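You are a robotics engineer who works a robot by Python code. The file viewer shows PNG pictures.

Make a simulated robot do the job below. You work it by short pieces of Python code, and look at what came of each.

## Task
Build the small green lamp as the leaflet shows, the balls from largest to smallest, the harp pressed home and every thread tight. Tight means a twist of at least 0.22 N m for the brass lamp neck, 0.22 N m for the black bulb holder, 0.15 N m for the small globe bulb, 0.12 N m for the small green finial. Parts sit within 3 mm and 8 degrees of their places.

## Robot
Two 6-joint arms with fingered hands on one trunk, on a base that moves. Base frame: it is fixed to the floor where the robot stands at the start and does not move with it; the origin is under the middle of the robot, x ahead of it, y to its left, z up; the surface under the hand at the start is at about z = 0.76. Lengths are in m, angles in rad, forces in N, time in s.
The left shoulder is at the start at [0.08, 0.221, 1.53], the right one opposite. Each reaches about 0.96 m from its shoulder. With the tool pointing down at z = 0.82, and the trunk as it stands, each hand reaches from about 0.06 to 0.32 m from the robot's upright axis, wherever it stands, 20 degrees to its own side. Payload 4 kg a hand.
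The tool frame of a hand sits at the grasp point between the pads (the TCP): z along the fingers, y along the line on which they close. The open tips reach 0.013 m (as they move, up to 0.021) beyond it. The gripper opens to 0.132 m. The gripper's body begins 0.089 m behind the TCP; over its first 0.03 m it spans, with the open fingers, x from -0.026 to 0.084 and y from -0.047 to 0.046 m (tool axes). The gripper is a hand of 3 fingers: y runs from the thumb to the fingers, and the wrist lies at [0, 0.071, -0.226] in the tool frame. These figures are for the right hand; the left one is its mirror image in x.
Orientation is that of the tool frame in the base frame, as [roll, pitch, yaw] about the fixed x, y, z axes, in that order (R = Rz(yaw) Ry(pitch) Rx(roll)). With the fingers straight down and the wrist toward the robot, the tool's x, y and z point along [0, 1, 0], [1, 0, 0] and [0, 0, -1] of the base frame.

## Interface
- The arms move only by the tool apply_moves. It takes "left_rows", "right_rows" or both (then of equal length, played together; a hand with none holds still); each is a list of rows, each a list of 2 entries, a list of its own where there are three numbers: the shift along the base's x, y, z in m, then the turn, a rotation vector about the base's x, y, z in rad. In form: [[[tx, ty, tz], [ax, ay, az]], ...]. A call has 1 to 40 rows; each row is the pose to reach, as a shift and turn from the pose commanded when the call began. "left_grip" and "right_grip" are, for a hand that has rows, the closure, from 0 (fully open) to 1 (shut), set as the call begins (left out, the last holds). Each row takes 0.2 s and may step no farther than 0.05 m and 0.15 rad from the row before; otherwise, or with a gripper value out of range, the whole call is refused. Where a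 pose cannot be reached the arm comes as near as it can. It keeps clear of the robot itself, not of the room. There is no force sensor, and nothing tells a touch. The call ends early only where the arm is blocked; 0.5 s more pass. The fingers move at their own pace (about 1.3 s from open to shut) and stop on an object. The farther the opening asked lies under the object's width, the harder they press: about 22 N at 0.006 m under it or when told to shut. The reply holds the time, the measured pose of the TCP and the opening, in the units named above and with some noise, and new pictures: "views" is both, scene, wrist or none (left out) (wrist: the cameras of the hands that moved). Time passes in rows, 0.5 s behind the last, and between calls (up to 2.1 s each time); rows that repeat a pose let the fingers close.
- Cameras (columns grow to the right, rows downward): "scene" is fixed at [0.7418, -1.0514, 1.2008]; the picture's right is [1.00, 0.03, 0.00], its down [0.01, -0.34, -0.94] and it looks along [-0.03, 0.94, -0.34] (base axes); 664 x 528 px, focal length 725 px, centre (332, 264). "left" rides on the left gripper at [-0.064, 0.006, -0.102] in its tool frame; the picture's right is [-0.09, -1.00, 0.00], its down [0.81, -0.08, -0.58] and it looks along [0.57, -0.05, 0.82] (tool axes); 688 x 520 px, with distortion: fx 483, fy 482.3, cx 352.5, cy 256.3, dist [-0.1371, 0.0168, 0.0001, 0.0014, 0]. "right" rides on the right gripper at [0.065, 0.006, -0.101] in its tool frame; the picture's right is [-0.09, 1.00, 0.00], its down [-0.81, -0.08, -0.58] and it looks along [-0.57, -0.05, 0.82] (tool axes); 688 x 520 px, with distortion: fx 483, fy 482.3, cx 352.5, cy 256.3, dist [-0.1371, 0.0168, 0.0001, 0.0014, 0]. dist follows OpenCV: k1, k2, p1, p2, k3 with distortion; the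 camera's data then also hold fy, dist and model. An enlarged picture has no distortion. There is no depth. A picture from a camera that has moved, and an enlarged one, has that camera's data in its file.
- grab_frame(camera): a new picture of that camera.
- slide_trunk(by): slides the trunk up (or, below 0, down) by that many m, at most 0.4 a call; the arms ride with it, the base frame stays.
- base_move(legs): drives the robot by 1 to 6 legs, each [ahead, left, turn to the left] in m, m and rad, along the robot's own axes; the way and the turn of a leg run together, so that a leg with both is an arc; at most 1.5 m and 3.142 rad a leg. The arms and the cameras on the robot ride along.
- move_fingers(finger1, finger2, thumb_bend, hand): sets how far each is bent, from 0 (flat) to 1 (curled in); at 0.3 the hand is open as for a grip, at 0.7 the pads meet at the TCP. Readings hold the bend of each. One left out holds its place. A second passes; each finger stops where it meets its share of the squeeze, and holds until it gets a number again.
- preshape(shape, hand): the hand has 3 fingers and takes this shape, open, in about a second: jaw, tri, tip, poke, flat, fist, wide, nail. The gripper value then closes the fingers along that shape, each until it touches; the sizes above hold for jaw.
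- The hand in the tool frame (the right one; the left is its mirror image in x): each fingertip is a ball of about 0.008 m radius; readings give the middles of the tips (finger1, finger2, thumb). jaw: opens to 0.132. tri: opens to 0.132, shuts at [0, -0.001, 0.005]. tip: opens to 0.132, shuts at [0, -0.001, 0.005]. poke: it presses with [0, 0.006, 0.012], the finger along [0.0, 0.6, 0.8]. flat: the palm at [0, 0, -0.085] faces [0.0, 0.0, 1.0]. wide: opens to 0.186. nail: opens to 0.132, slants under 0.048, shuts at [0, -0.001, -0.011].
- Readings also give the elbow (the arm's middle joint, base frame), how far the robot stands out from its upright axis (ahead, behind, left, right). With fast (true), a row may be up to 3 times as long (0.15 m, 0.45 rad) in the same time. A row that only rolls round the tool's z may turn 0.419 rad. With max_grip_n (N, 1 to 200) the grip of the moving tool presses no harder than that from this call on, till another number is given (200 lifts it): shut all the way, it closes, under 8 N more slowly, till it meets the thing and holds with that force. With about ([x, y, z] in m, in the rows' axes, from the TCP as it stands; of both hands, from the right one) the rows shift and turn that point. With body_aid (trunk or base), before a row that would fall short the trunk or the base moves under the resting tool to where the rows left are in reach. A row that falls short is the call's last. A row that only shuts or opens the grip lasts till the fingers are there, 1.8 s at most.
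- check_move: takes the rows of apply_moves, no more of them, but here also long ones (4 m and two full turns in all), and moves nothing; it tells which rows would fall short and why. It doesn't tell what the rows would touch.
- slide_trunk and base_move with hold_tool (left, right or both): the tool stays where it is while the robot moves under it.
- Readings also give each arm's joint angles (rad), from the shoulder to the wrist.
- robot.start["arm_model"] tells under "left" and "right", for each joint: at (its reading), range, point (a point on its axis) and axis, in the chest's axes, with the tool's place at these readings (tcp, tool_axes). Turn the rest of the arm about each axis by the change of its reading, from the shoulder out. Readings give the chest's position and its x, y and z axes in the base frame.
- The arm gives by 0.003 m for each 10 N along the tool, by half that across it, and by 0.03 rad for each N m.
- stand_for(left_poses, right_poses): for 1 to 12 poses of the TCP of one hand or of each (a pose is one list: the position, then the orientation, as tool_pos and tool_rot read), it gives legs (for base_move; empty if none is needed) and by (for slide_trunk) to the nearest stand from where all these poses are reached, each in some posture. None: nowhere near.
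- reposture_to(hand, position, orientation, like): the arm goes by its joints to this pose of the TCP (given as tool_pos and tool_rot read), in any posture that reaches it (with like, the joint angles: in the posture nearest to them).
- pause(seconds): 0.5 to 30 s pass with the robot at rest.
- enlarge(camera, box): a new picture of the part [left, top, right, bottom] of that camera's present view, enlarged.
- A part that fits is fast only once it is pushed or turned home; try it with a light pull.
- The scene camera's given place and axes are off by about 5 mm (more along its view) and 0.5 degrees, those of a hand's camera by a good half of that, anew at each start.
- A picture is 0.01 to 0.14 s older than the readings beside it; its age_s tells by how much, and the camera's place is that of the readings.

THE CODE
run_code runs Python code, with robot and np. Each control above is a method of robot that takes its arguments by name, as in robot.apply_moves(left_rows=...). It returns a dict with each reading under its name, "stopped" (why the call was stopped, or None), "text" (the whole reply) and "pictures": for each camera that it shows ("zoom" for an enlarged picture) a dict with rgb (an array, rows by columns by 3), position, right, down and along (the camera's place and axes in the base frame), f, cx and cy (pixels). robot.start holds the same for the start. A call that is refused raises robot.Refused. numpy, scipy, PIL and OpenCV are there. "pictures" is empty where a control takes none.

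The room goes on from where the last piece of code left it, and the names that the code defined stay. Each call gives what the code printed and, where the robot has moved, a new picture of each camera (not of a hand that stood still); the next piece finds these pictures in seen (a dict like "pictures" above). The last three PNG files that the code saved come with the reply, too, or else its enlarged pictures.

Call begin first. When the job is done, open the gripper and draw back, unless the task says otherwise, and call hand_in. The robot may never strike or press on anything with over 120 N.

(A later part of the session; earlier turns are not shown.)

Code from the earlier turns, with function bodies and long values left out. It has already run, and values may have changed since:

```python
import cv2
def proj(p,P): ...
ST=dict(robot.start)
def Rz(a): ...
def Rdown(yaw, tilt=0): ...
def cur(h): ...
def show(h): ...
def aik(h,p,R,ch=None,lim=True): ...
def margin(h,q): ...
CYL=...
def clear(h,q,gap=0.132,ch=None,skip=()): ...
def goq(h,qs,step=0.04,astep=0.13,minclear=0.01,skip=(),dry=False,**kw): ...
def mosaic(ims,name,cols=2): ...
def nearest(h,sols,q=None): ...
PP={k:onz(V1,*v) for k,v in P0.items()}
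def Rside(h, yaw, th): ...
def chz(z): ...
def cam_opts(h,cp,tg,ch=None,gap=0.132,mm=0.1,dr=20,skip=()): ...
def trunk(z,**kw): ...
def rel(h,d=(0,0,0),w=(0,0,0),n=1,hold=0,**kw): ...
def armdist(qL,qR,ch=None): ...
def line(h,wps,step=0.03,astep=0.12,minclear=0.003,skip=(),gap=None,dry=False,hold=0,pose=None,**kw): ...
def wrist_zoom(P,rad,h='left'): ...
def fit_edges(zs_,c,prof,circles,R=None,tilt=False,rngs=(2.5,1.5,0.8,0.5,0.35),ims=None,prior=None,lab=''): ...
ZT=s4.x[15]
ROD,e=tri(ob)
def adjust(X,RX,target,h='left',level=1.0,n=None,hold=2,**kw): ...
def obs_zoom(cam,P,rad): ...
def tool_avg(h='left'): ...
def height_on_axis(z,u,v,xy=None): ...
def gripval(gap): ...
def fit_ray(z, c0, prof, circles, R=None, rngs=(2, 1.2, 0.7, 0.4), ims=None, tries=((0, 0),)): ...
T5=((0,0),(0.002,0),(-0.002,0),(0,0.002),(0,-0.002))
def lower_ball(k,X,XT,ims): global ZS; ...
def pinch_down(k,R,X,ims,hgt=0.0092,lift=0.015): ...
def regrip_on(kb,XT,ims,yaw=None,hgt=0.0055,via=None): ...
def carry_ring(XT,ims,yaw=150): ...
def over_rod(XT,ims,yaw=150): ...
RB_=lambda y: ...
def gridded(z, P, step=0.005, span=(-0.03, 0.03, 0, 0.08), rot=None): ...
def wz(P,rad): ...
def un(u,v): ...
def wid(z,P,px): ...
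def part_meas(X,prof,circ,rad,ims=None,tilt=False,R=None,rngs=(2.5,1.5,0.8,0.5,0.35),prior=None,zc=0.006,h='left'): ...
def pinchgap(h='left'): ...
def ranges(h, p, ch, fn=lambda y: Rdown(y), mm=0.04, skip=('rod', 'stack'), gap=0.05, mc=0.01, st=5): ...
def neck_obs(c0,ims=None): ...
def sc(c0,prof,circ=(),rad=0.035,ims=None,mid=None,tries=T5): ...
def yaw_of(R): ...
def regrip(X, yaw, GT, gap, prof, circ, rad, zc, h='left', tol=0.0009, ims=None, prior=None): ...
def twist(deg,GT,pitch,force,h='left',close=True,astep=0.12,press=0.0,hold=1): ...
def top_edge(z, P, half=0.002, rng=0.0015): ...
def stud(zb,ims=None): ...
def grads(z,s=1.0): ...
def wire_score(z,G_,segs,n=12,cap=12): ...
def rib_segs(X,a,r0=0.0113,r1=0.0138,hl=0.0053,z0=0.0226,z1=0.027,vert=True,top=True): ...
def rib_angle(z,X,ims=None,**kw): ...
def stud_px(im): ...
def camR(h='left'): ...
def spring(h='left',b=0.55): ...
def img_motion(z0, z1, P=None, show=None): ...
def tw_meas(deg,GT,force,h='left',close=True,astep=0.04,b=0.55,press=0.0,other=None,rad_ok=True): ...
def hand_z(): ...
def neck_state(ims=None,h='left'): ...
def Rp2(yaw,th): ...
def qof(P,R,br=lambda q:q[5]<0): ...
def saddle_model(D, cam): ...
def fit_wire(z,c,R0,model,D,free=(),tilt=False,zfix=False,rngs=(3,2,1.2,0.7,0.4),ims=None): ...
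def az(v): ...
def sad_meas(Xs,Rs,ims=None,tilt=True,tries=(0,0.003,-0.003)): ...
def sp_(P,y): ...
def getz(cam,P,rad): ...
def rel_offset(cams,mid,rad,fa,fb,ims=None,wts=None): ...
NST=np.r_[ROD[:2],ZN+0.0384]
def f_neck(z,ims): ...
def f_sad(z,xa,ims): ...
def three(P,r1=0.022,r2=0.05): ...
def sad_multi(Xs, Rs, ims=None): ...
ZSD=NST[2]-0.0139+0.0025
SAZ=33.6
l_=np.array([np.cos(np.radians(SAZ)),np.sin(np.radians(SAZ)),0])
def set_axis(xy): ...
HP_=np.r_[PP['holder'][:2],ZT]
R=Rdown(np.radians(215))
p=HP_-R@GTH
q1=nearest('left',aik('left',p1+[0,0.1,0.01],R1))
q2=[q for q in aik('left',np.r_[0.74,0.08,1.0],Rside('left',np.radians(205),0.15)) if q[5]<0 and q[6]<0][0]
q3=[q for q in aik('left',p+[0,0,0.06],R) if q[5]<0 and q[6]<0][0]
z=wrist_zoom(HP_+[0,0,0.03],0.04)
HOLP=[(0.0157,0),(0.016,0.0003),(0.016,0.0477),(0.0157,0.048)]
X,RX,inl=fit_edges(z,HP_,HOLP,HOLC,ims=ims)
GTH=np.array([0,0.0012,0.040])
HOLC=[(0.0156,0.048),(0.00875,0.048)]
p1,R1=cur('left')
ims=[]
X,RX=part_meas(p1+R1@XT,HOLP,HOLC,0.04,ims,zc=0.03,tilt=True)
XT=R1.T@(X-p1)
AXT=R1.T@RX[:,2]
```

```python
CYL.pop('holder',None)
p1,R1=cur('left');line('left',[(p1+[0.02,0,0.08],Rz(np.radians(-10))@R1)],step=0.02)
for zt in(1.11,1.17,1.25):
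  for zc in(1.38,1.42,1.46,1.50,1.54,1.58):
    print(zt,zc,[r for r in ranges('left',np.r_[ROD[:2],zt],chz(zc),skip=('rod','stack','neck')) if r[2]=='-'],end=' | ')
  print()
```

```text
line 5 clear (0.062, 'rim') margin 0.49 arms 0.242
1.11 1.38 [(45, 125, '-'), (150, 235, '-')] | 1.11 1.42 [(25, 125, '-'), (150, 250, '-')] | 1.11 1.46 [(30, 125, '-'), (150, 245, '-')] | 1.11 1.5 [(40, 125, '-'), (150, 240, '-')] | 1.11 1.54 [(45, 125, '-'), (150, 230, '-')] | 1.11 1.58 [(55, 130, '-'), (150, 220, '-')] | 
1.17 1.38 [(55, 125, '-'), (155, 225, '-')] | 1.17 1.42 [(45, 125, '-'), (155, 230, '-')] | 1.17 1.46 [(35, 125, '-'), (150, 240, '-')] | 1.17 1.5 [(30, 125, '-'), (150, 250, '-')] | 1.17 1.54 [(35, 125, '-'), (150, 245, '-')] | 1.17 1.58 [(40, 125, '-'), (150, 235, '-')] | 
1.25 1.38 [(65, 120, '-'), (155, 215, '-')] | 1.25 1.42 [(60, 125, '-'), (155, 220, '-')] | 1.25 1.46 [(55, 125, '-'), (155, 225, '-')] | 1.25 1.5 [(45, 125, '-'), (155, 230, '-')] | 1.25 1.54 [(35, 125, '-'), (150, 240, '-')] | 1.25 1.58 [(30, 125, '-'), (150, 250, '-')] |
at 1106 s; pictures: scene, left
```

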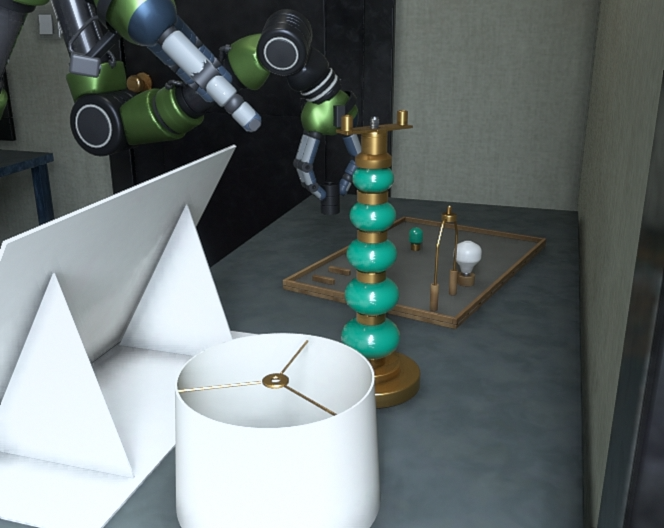

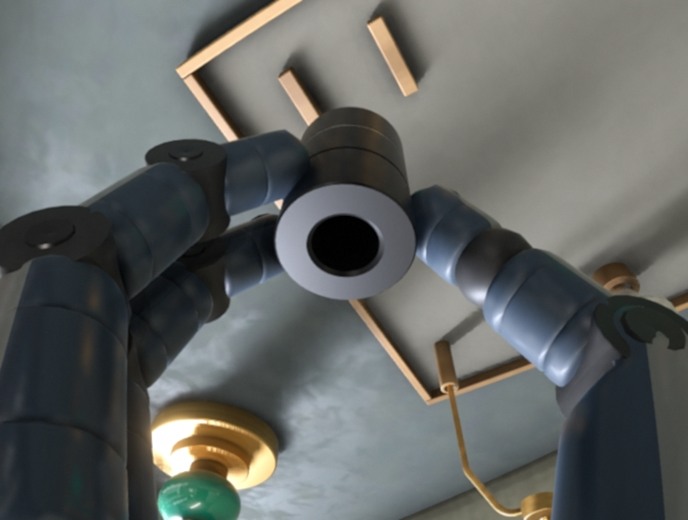

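```python
trunk(1.43)
def observer(az_,d,zz,tz,QL,dr=10,mc=0.03):
    c=np.r_[ROD[:2]+d*np.array([np.cos(np.radians(az_)),np.sin(np.radians(az_))]),zz]
    o=[(r,q,cl,round(min(armdist(ql,q) for ql in QL),3)) for r,p,q,cl in cam_opts('right',c,np.r_[ROD[:2],tz],dr=dr,mm=0.07) if cl[0]>mc and q[5]<0]
    return sorted(o,key=lambda x:-min(x[2][0],x[3]))
QL=[[q for q in aik('left',np.r_[ROD[:2],zz],Rdown(np.radians(y))) if q[5]<0][0] for y in range(155,240,20) for zz in(1.10,1.14)]
for az_ in(175,183,190):
    for d,zz in((0.28,1.14),(0.31,1.16)):
        print(az_,d,[(r,q.round(2).tolist(),cl,a) for r,q,cl,a in observer(az_,d,zz,1.09,QL)[:2]])
```

```text
left (0.13, 'rim')
right (0.061, 'board')
None [0.1161, 0.0028, 1.4291]
175 0.28 [(-150, [-0.29, 0.05, 0.0, 2.36, -0.43, -1.82, -1.24], (0.049, 'board'), np.float64(0.035)), (-140, [-0.21, 0.05, 0.0, 2.37, -0.26, -1.84, -1.14], (0.039, 'board'), np.float64(0.035))]
175 0.31 [(0, [-0.01, -0.39, 0.0, 2.04, 1.81, -0.9, -0.41], (0.062, 'board'), np.float64(0.073)), (-10, [0.06, -0.37, 0.0, 2.07, 1.64, -1.03, -0.38], (0.06, 'board'), np.float64(0.084))]
183 0.28 [(-160, [-0.22, 0.04, 0.0, 2.37, -0.41, -1.69, -1.5], (0.069, 'board'), np.float64(0.05)), (-150, [-0.14, 0.06, 0.0, 2.36, -0.25, -1.75, -1.42], (0.059, 'board'), np.float64(0.049))]
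183 0.31 [(0, [0.18, -0.31, 0.0, 1.99, 1.79, -1.23, -0.3], (0.053, 'board'), np.float64(0.081)), (10, [0.11, -0.35, 0.0, 1.98, 1.93, -1.1, -0.29], (0.051, 'board'), np.float64(0.07))]
190 0.28 [(-170, [-0.17, 0.03, 0.0, 2.36, -0.38, -1.54, -1.73], (0.068, 'board'), np.float64(0.067)), (-160, [-0.1, 0.06, 0.0, 2.35, -0.24, -1.63, -1.66], (0.08, 'board'), np.float64(0.065))]
190 0.31 [(-180, [-0.21, -0.02, 0.0, 2.47, -0.51, -1.53, -1.86], (0.07, 'board'), np.float64(0.072)), (-170, [-0.14, 0.02, 0.0, 2.46, -0.38, -1.65, -1.8], (0.083, 'board'), np.float64(0.066))]
at 1107 s; pictures: scene, right, left
```

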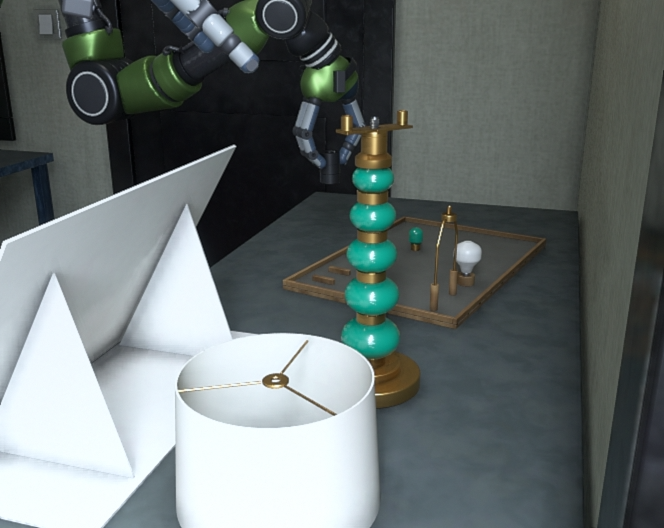

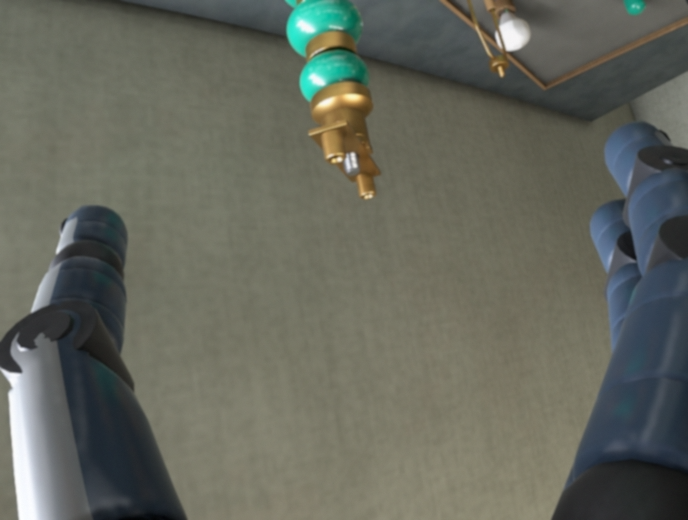

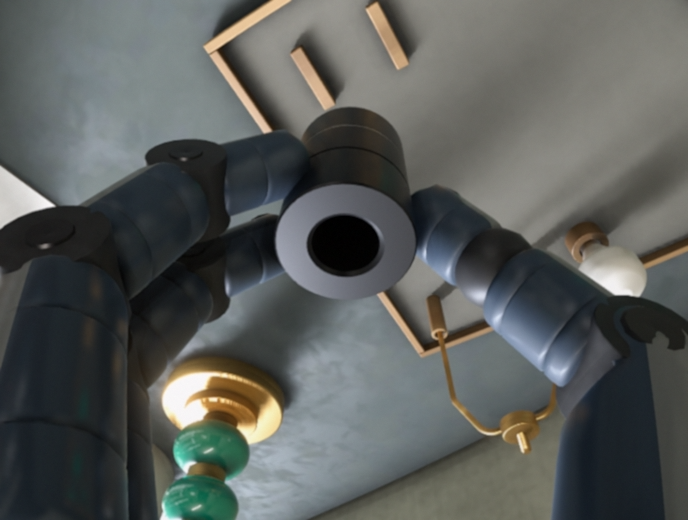

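```python
o=observer(187,0.29,1.14,1.09,QL);print(o[0]);goq('right',[o[0][1]])
R=Rdown(np.radians(235));pt=NST+[0,0,0.02]-R@XT
p1,R1=cur('left')
line('left',[(np.r_[0.78,0.06,1.05],Rdown(np.radians(200))),(pt+[0.03,0.2,0.015],Rdown(np.radians(195))),(pt+[0,0.06,0.01],Rdown(np.radians(220))),(pt,R)],step=0.02,hold=2,minclear=0.012)
show('left');assert ST['left_finger_gap']>0.021
p1,R1=cur('left');ims=[];X,RX=part_meas(p1+R1@XT,HOLP,HOLC,0.04,ims,zc=0.03,tilt=True);XT=R1.T@(X-p1);AXT=R1.T@RX[:,2];print(XT*1000,AXT)
ims.append(obs_zoom('scene',NST+[0,0,0.02],0.05)['rgb']);ims.append(np.rot90(obs_zoom('right',NST+[0,0,0.02],0.05)['rgb'],2))
mosaic(ims,'m1.png',2)
```

```text
(-170, array([-0.214 , -0.0038,  0.    ,  2.3982, -0.4575, -1.5631, -1.662 ]), (0.068, 'board'), np.float64(0.063))
rows 2 clear (0.068, 'board') margin 0.167
right pos [ 0.5943 -0.2777  1.1151] rot [ 2.988  0.785 -3.096] gap 0.1318 q [-0.223  0.     0.     2.4   -0.466 -1.573 -1.656] t 1108.2
line 26 clear (0.044, 'slB') margin 0.07 arms 0.066
left pos [ 0.7619 -0.2571  1.1392] rot [-3.141  0.005 -0.615] gap 0.0232 q [-0.543  1.098  0.     0.799 -0.747 -1.955 -1.632] t 1114.8
part [ 0.761  -0.2579  1.0996] [ 0.0205 -0.0159  0.9997] [0.82]
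[-0.1107  1.2037 39.5803] [ 0.0209  0.0006 -0.9998]
at 1115 s; pictures: scene, right, left, m1.png
```

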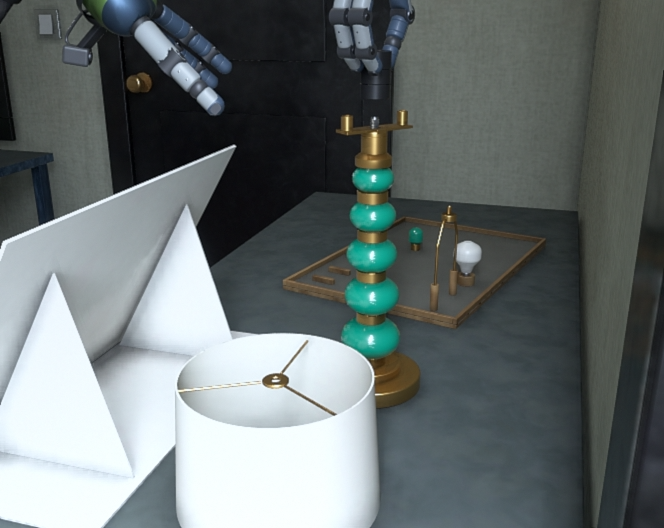

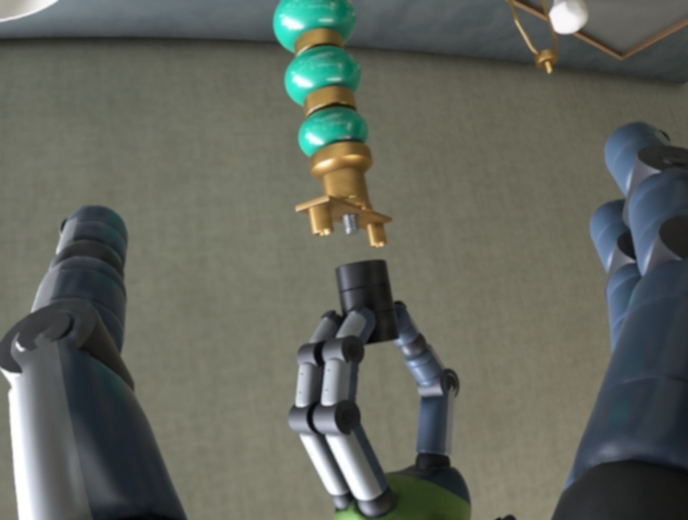

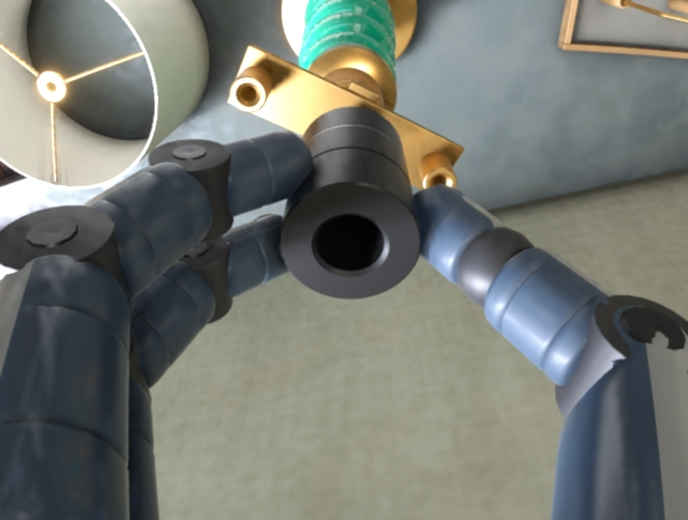

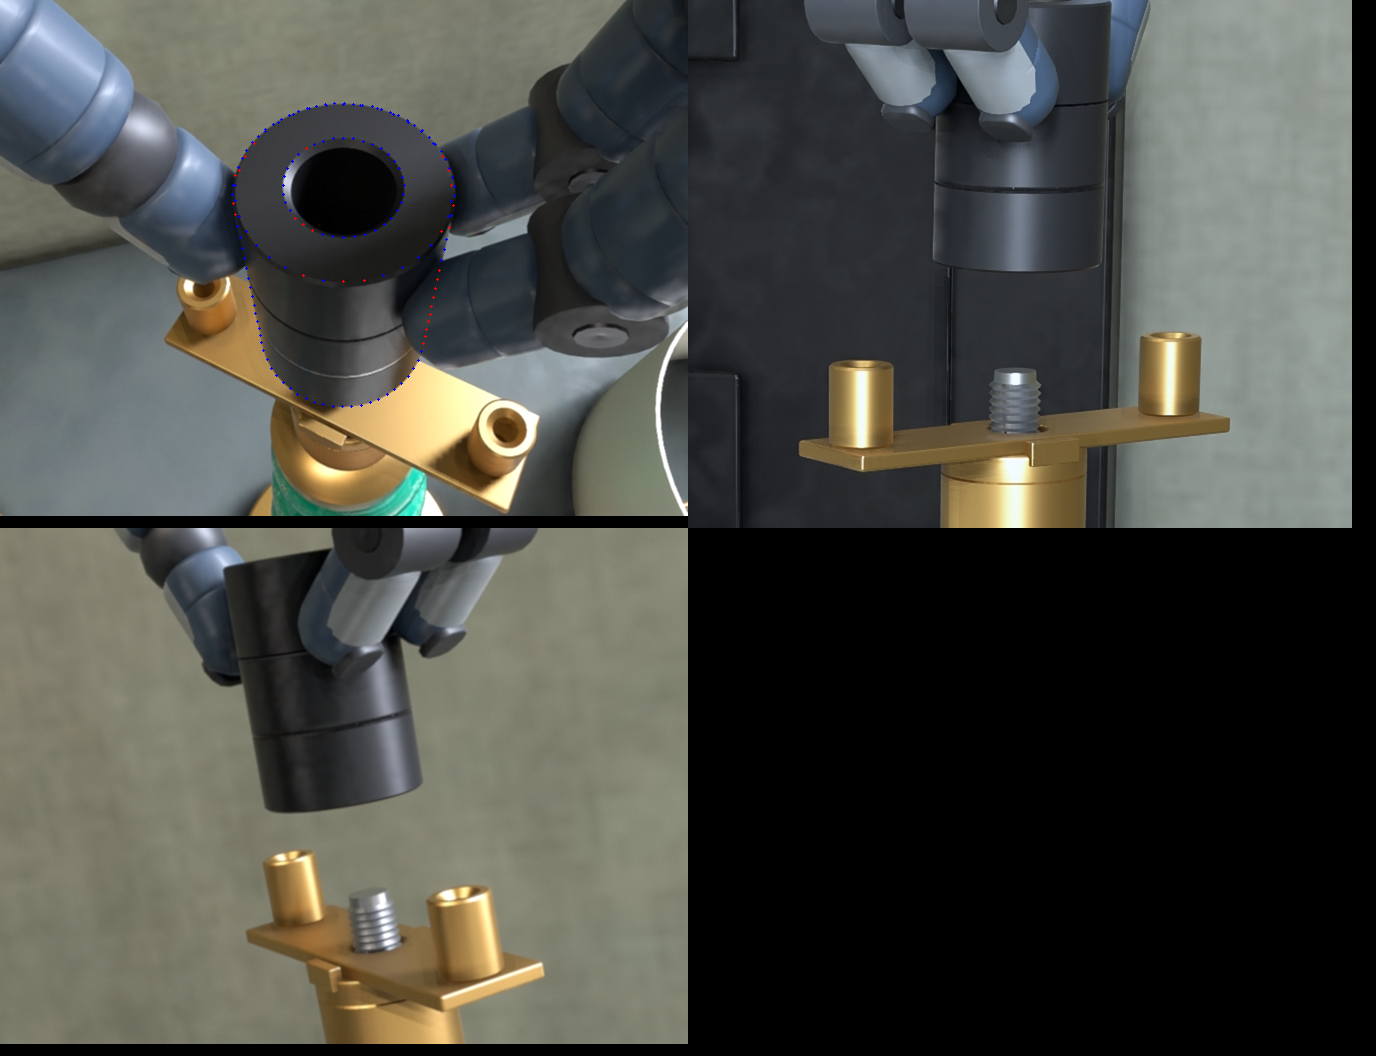

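```python
adjust(X,RX,NST+[0,0,0.0035],n=3)
STUDP=[(0.0047,-0.0105),(0.0047,-0.003),(0.0039,0.0)]
def f_stud(z,ims): return fit_ray(z,NST,STUDP,[],ims=ims,tries=T5)
def f_hold(z,xa,ims): return fit_ray(z,X+(xa-NST),HOLP,[],ims=ims,tries=T5)
pa,Ra=tool_avg();X=pa+Ra@XT;print((X-NST)*1000)
ims=[];off=rel_offset(('scene','right'),NST+[0,0,0.008],0.035,f_stud,f_hold,ims)
mosaic(ims,'m1.png',2)
```

```text
[-1.2828  0.7605  4.1047]
scene across -2.09 up 5.88 0.9 0.51; right across -1.05 up 4.73 0.8 0.5; 
offset [-2.08  0.78  5.52] resid [-0.02 -0.19 -0.01  0.19]
at 1116 s; pictures: scene, left, m1.png
```

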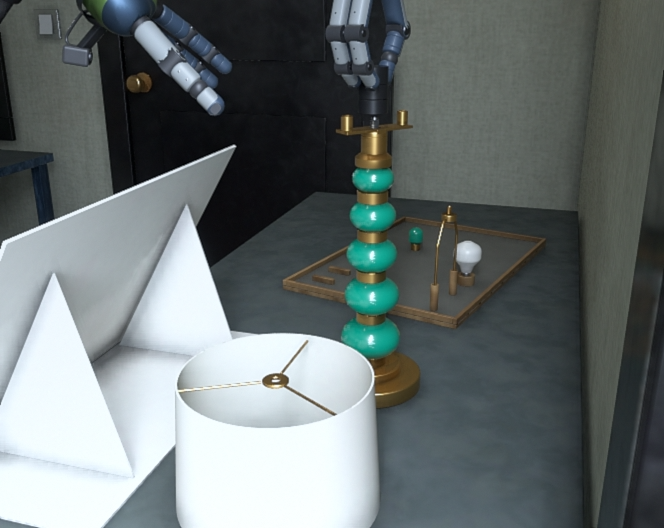

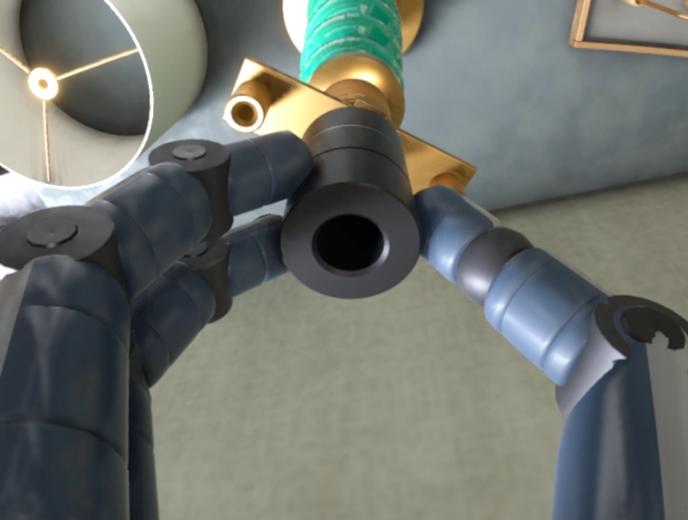

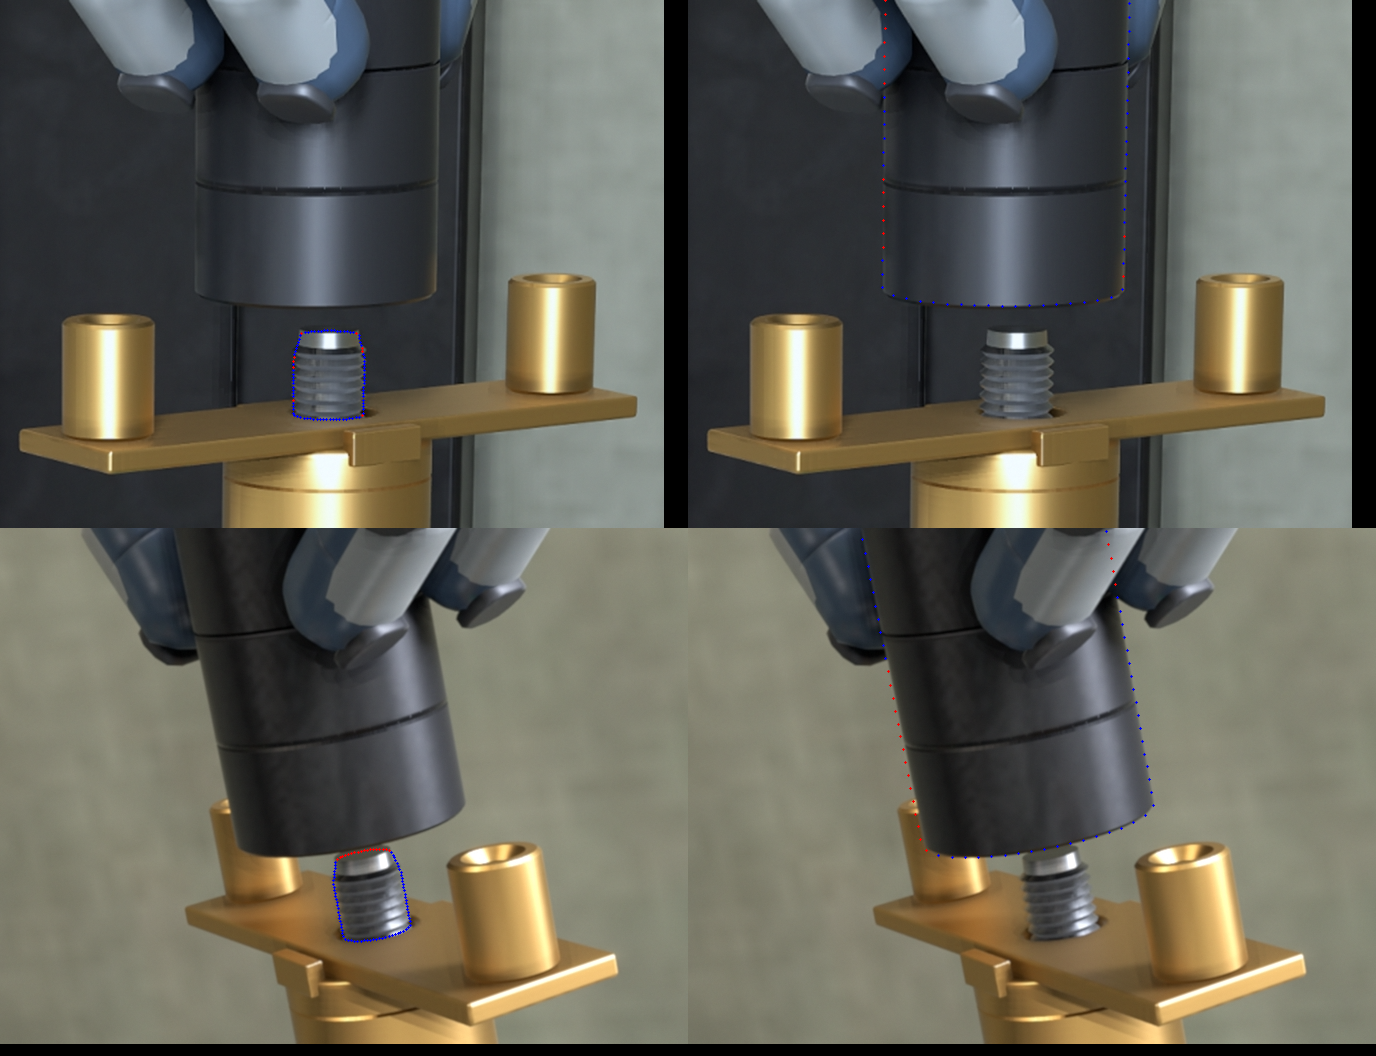

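```python
rel('left',[0.0018,-0.0008,-0.0025],hold=2)
HOLB=[(0.0156,0),(0.0159,0.0003),(0.0159,0.028)]
def f_hold(z,xa,ims): return fit_ray(z,X+(xa-NST),HOLB,[],ims=ims,tries=T5)
X=NST+[0,0,0.003];ims=[];off=rel_offset(('scene','right'),NST+[0,0,0.008],0.035,f_stud,f_hold,ims)
mosaic([ims[1],ims[3]],'m1.png',2)
```

```text
scene across -0.61 up 3.64 0.87 0.63; right across -0.51 up 2.96 0.77 0.77; 
offset [-0.61  0.44  3.37] resid [-0.01 -0.15 -0.01  0.15]
at 1117 s; pictures: scene, m1.png
```

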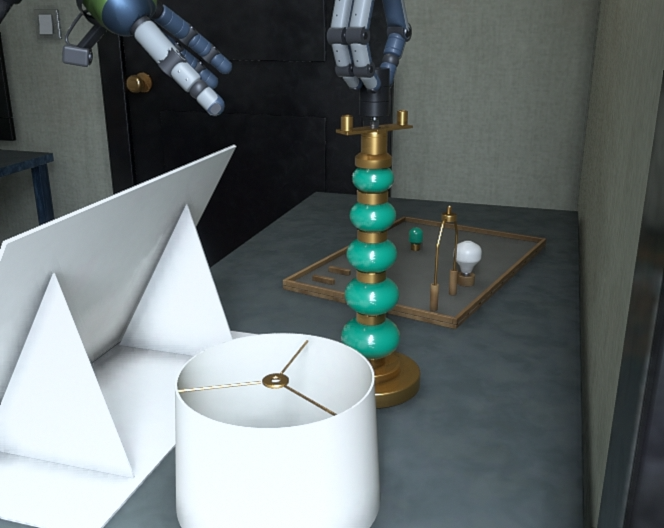

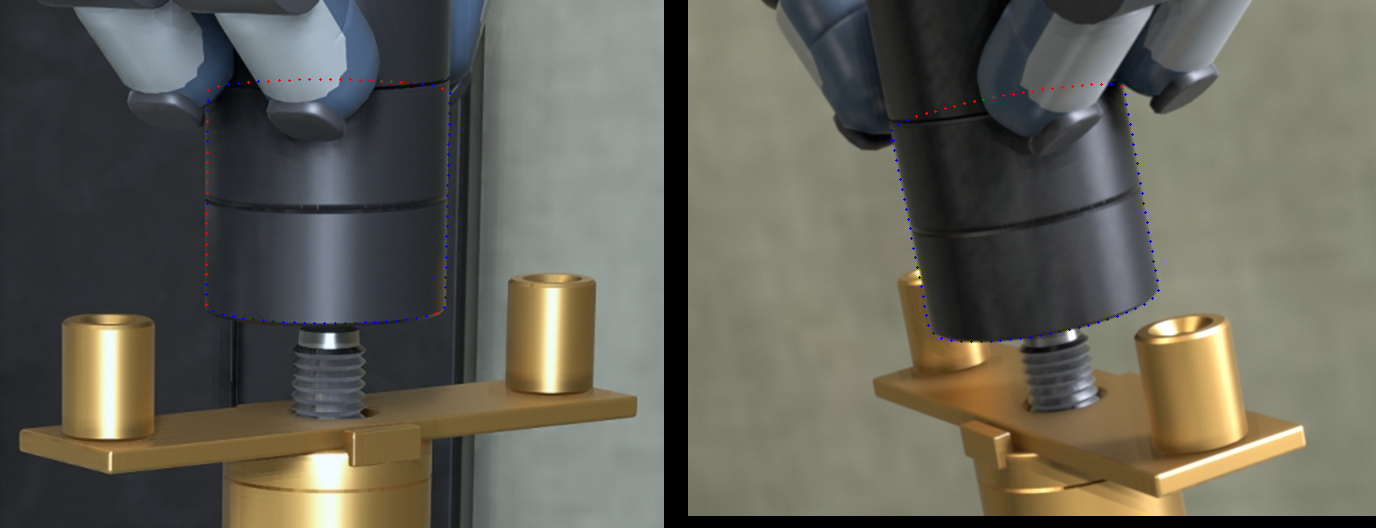

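```python
def groove(zb,ims=None,hg=0.0153):
    z=obs_zoom('scene',NST+[0,0,0.008],0.035)
    if ims is not None: ims.append(z['rgb'])
    P=np.r_[ROD[0],ROD[1]-0.016,zb+hg];uv=proj(z,P);v0=int(uv[1])-22
    g=cv2.GaussianBlur(z['rgb'].astype(np.float32),(0,0),1.2)[v0:v0+45,int(uv[0])-15:int(uv[0])+15].mean((1,2));k=int(np.argmin(g[1:-1]))+1
    v=v0+k+0.5*(g[k-1]-g[k+1])/(g[k-1]-2*g[k]+g[k+1]);return height_on_axis(z,uv[0],v,P[:2])-hg
zb=groove(NST[2]+0.0028);print((zb-NST[2])*1000);cmd=zb;ims=[]
for k in range(8):
    d=0.003 if k==0 else 0.0015
    rel('left',[0.0003,-0.0003,-d] if k==0 else [0,0,-d],n=2,hold=1);cmd-=d
    zb=groove(zb-d*0.6,ims);pa,Ra=tool_avg();print('cmd %.1f'%((cmd-NST[2])*1000),'scene %.2f'%((zb-NST[2])*1000),'by readings',((pa+Ra@XT-NST)*1000).round(2),ST['left_tool_rot'])
    if zb-cmd>0.0012: break
X,RX=part_meas(pa+Ra@XT,HOLP,HOLC,0.04,ims,zc=0.03,tilt=True);p1,R1=cur('left');print(R1.T@(X-p1)*1000)
mosaic([ims[-2],np.rot90(obs_zoom('right',NST+[0,0,0.01],0.04)['rgb'],2)],'m1.png',2)
```

```text
2.285397183520832
cmd -0.7 scene -0.25 by readings [-0.11 -0.25 -0.26] [-3.141, -0.022, -0.607]
cmd -2.2 scene -3.88 by readings [ 0.24  0.1  -4.01] [-3.141, -0.022, -0.607]
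cmd -3.7 scene -4.24 by readings [ 0.44  0.2  -4.26] [-3.141, -0.022, -0.607]
cmd -5.2 scene -5.44 by readings [ 0.99 -0.8  -5.21] [-3.141, -0.022, -0.607]
cmd -6.7 scene -5.48 by readings [ 1.26 -1.03 -5.38] [-3.141, -0.023, -0.61]
part [ 0.7604 -0.2592  1.0748] [ 0.0047 -0.0059  1.    ] [0.81]
[-0.7078  1.1088 39.3896]
at 1120 s; pictures: scene, left, m1.png
```

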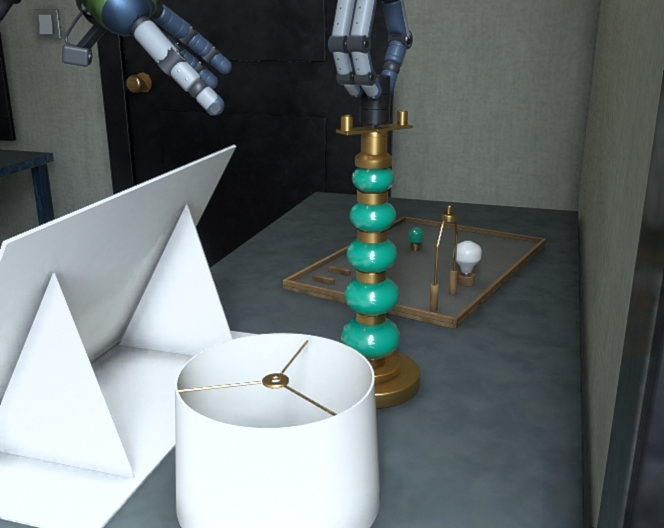

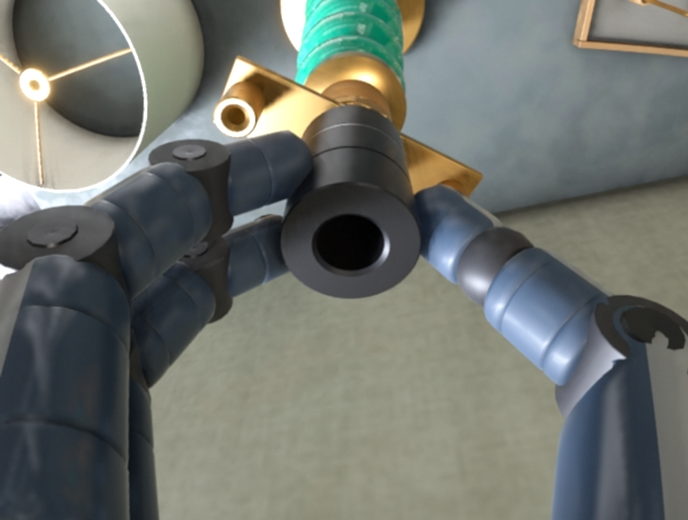

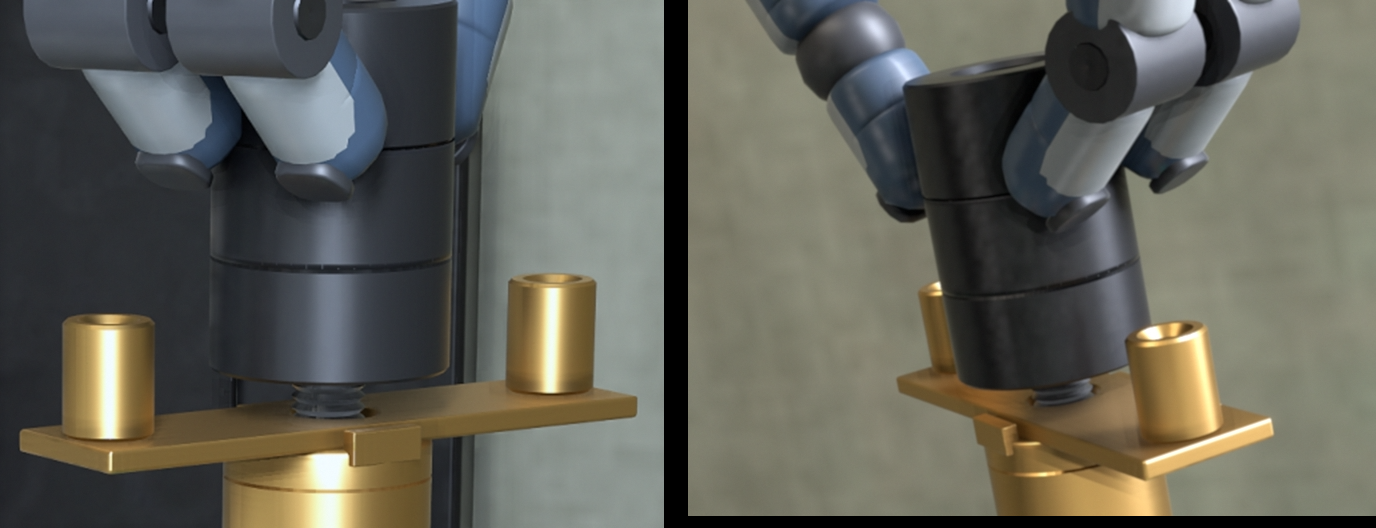

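```python
p1,R1=cur('left');XT=R1.T@(X-p1)
rel('left',[-0.0004,0.0004,-0.0005],w=[0,0,-np.radians(80)],n=12,hold=2,about=(R1@XT).tolist())
ims=[];z0=zb;zb=groove(zb,ims);pa,Ra=tool_avg();print('scene %.2f'%((zb-NST[2])*1000),'sank %.2f'%((z0-zb)*1000),((pa+Ra@XT-NST)*1000).round(2))
X,RX=part_meas(pa+Ra@XT,HOLP,HOLC,0.04,ims,zc=0.03,tilt=True);p1,R1=cur('left');print(R1.T@(X-p1)*1000)
mosaic(ims,'m1.png',2)
```

```text
scene -5.68 sank 0.20 [ 1.59  0.1  -5.81]
part [ 0.7612 -0.258   1.0735] [-0.0017 -0.0024  1.    ] [0.8]
[-0.5236  1.8555 39.0372]
at 1123 s; pictures: scene, left, m1.png
```

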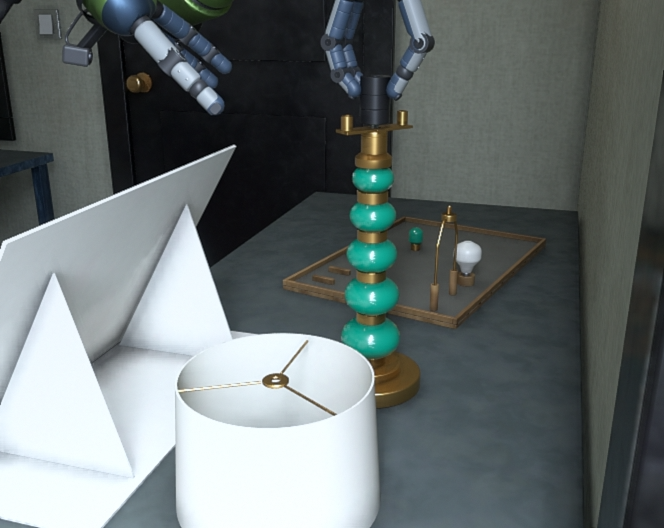

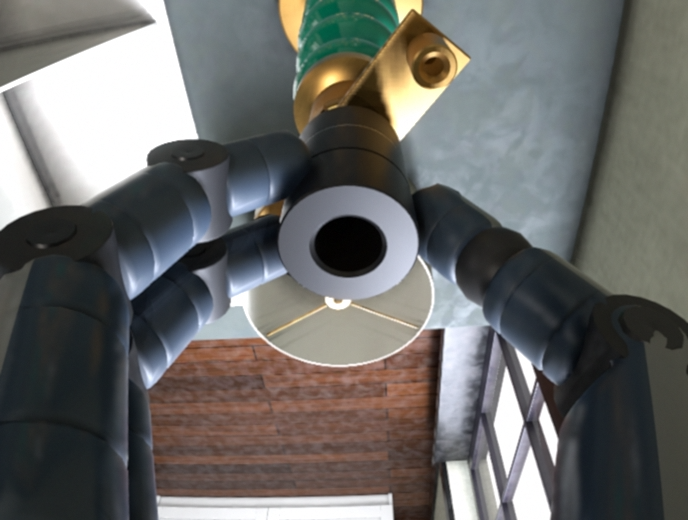

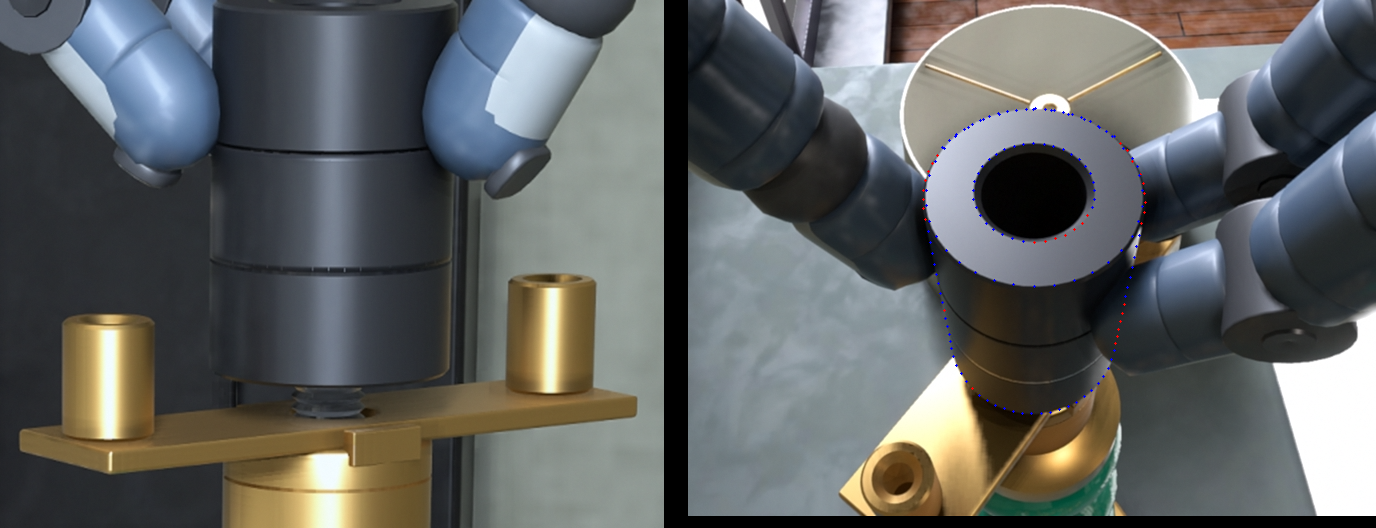

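```python
rel('left',[0,0,0.003],n=2,hold=1);z1=groove(zb);pa,Ra=tool_avg();print('after pull %.2f'%((z1-NST[2])*1000),((pa+Ra@XT-NST)*1000).round(2))
rel('left',[0,0,-0.0017],n=2,hold=1);z1=groove(zb);print('back %.2f'%((z1-NST[2])*1000))
```

```text
after pull -5.63 [ 1.42  0.04 -6.18]
back -5.66
at 1125 s; pictures: scene, 2290_zoom.png, 2294_zoom.png
```

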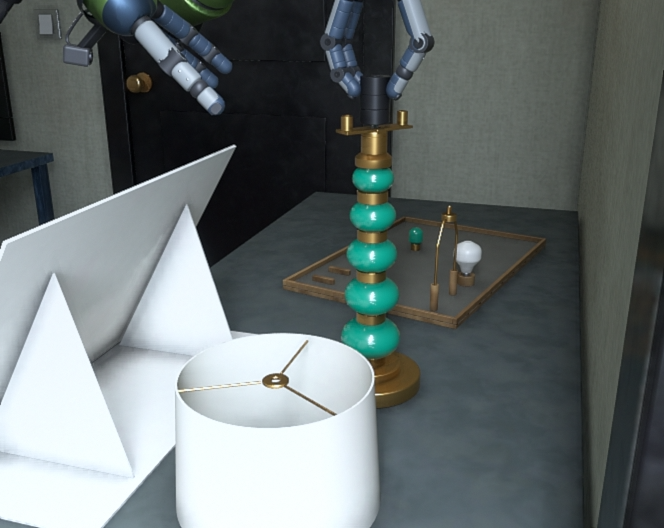

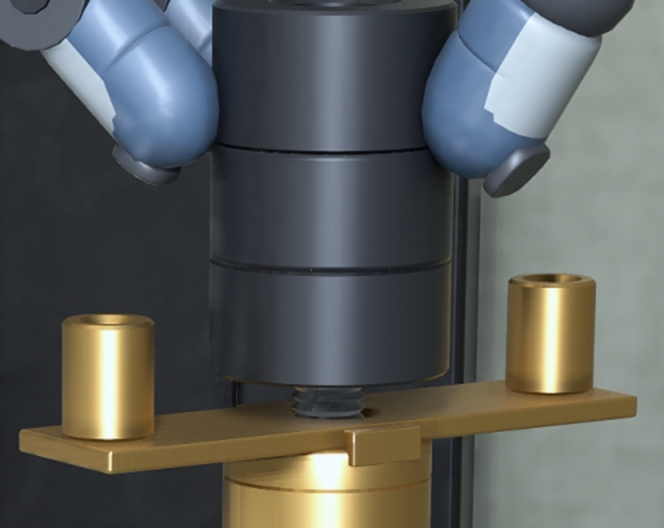

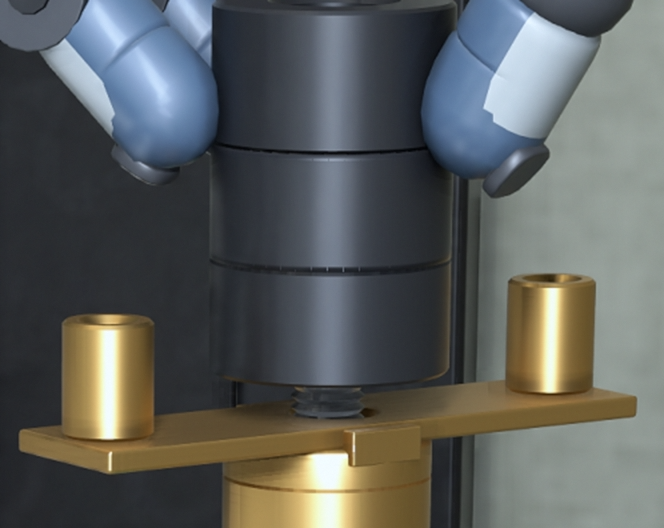

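```python
SLP=[(0.0058,-0.014),(0.0058,-0.0005),(0.0053,0)]
def lamp_pose(z):
    o=[]
    for s in(1,-1):
        P=np.r_[ROD[:2]+s*0.036*l_[:2]+0.0008*l_[:2],ZSD+0.0146];x,g=fit_ray(z,P,SLP,[],tries=T5);o.append((x-P)@np.array(z['right']))
    return (o[0]+o[1])/2*1000,np.degrees(-(o[0]-o[1])/0.072/np.sin(np.radians(SAZ+1.3)))
def hold_state(zb,ims=None):
    z=obs_zoom('scene',NST+[0,0,0.008],0.035);hg=0.0308
    if ims is not None: ims.append(z['rgb'])
    P=np.r_[ROD[0],ROD[1]-0.016,zb+hg];uv=proj(z,P);v0=int(uv[1])-14
    g=cv2.GaussianBlur(z['rgb'].astype(np.float32),(0,0),1.2)[v0:v0+29,int(uv[0])-25:int(uv[0])+25].mean((1,2));k=int(np.argmin(g[1:-1]))+1
    v=v0+k+0.5*(g[k-1]-g[k+1])/(g[k-1]-2*g[k]+g[k+1]);zb=height_on_axis(z,uv[0],v,P[:2])-hg;dx,dr=lamp_pose(z)
    print('holder %.2f lamp dx %.2f rot %.1f'%((zb-NST[2])*1000,dx,dr));return zb,dx,dr
GTH=np.array([0.0,0.0012,0.041])
zb,dx0,dr0=hold_state(zb);ims=[]
for k in range(8):
    Xm=regrip(np.r_[ROD[:2],zb+0.0005],238,GTH,0.045,HOLP,HOLC,0.04,0.03)
    twist(83,GTH,0.0015,8);z0=zb
    zb,dx,dr=hold_state(zb-0.0003,ims)
    if not 0.0002<z0-zb<0.0005 or abs(dx-dx0)>1.5: break
mosaic(ims[-1:],'m1.png',1)
```

```text
holder -6.13 lamp dx -0.05 rot 0.0
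grip off [-0.  -0.6 -0.3] [0.85] 2 lag 0.0006 gap 0.0242 holder -6.44 lamp dx -0.03 rot 0.0
grip off [ 0.2  0.2 -1.2] [0.82] 2 lag 0.0016 gap 0.0235 holder -6.78 lamp dx -0.06 rot -0.0
grip off [ 0.3 -0.3  0.5] [0.86] 0 lag 0.0026 gap 0.0274 holder -7.11 lamp dx -0.05 rot -0.0
grip off [ 0.4 -0.7 -0.1] [0.81] 0 lag 0.0016 gap 0.0238 holder -7.48 lamp dx -0.04 rot 0.0
grip off [-0.6  0.6 -1.3] [0.86] 0 lag 0.0016 gap 0.0232 holder -7.78 lamp dx -0.12 rot -0.0
grip off [ 0.7 -0.6 -0.2] [0.88] 2 lag 0.0036 gap 0.0249 holder -8.14 lamp dx -0.04 rot -0.0
grip off [1.3 0.1 0.2] [0.85] 2 lag 0.0016 gap 0.0242 holder -8.45 lamp dx -0.04 rot -0.0
grip off [ 0.6  0.4 -0.9] [0.81] 1 lag 0.0016 gap 0.0247 holder -8.80 lamp dx -0.09 rot -0.1
at 1199 s; pictures: scene, m1.png
```

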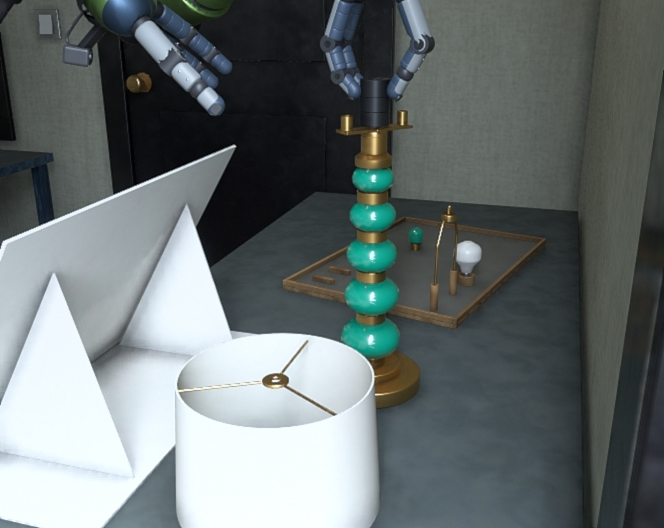

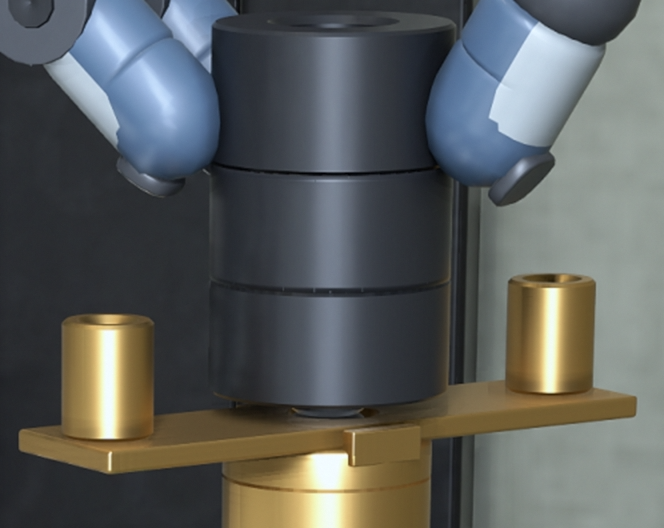

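```python
ims=[]
for k in range(11):
    Xm=regrip(np.r_[ROD[:2],zb+0.0005],238,GTH,0.045,HOLP,HOLC,0.04,0.03)
    twist(83,GTH,0.0015,7);z0=zb
    zb,dx,dr=hold_state(zb-0.0003,ims)
    if not 0.00024<z0-zb<0.0005 or abs(dx-dx0)>1.5: break
mosaic(ims[-1:],'m1.png',1)
```

```text
grip off [ 0.2 -0.4  0.8] [0.86] 0 lag -0.0024 gap 0.0249 holder -9.15 lamp dx -0.15 rot -0.0
grip off [ 0.2 -0.4  0.2] [0.88] 1 lag -0.0004 gap 0.0248 holder -9.49 lamp dx -0.10 rot -0.1
grip off [ 0.2 -0.3 -0.4] [0.86] 1 lag 0.0036 gap 0.0250 holder -9.81 lamp dx -0.11 rot -0.1
grip off [-0.2 -0.6  0. ] [0.89] 1 lag 0.0036 gap 0.0237 holder -10.15 lamp dx -0.14 rot -0.1
grip off [ 0.  -0.1 -0.3] [0.85] 0 lag -0.0024 gap 0.0238 holder -10.48 lamp dx -0.13 rot -0.1
grip off [ 0.5 -0.4 -1.9] [0.84] 0 lag -0.0044 gap 0.0219 holder -10.84 lamp dx -0.12 rot -0.1
grip off [-0.4 -0.5 -1.3] [0.78] 0 lag 0.0016 gap 0.0257 holder -11.17 lamp dx -0.19 rot -0.0
grip off [-0.3 -0.3 -0.4] [0.81] 2 lag 0.0006 gap 0.0256 holder -11.50 lamp dx -0.14 rot -0.1
grip off [-0.3  0.6  0. ] [0.85] 2 lag 0.0056 gap 0.0239 holder -11.77 lamp dx -0.11 rot -1.2
grip off [0.1 0.7 0.3] [0.86] 0 lag 0.0066 gap 0.0242 holder -11.78 lamp dx -0.44 rot -2.7
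at 1288 s; pictures: scene, left, m1.png
```

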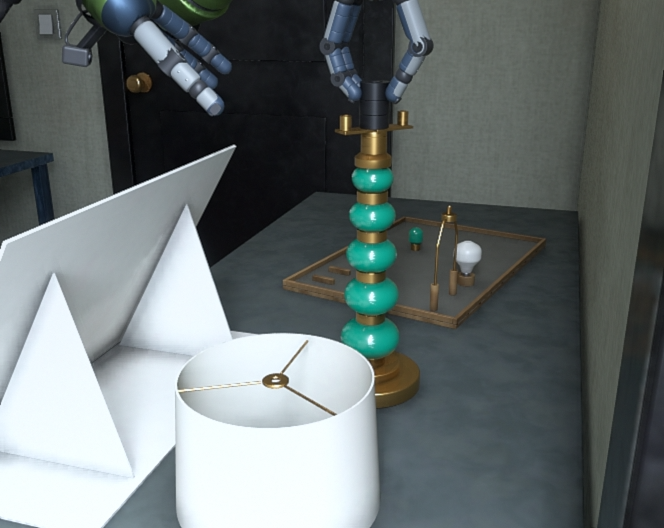

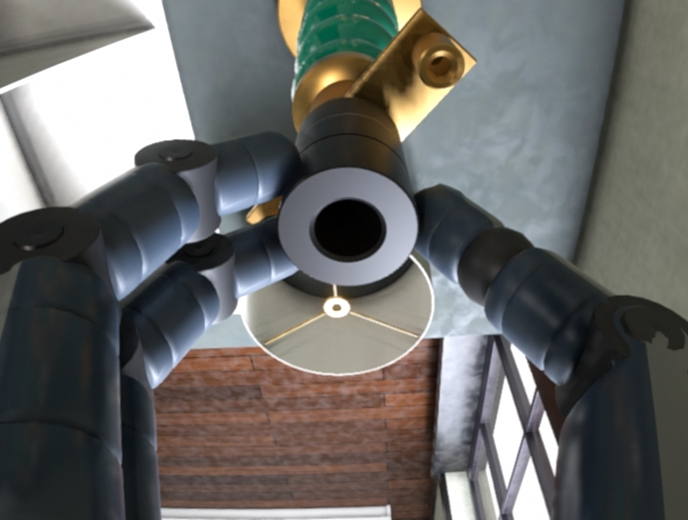

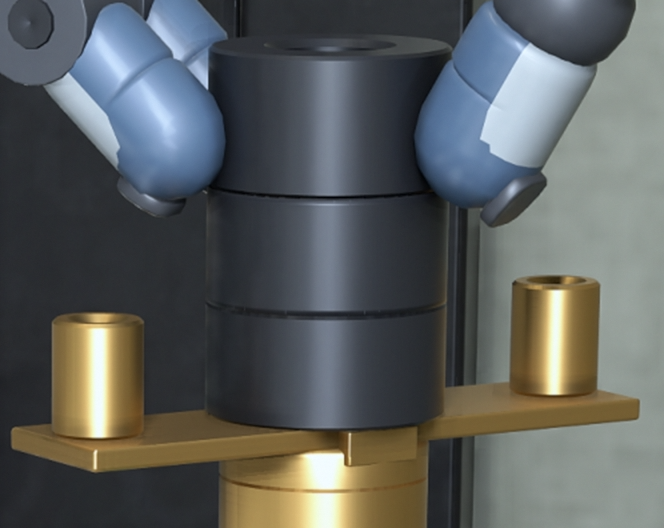

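```python
ims=[]
GTH2=np.array([0.0,0.0012,0.039])
for F,deg in((13,12),(200,12),(200,12)):
    regrip(np.r_[ROD[:2],zb+0.0005],200,GTH2,0.047,HOLP,HOLC,0.04,0.03,tol=0.0007);print()
    T=tw_meas(deg,GTH2,F,astep=0.007,b=0.54);z0=zb;zb,dx,dr=hold_state(zb,ims);print('thread advance %.1f deg'%((z0-zb)/0.0015*360))
    if abs(dx)>2: break
mosaic(ims[-1:],'m1.png',1)
```

```text
Traceback (most recent call last):
  File "code204", line 4, in <module>
    regrip(np.r_[ROD[:2],zb+0.0005],200,GTH2,0.047,HOLP,HOLC,0.04,0.03,tol=0.0007);print()
    ~~~~~~^^^^^^^^^^^^^^^^^^^^^^^^^^^^^^^^^^^^^^^^^^^^^^^^^^^^^^^^^^^^^^^^^^^^^^^^
  File "code151", line 10, in regrip
    assert inl[0]>0.45 and np.linalg.norm(e)<0.005,(inl,e)
           ^^^^^^^^^^^^^^^^^^^^^^^^^^^^^^^^^^^^^^^
AssertionError: ([0.31], array([-0.0014,  0.0003,  0.0001]))
at 1291 s; pictures: scene, left, 2460_zoom.png
```

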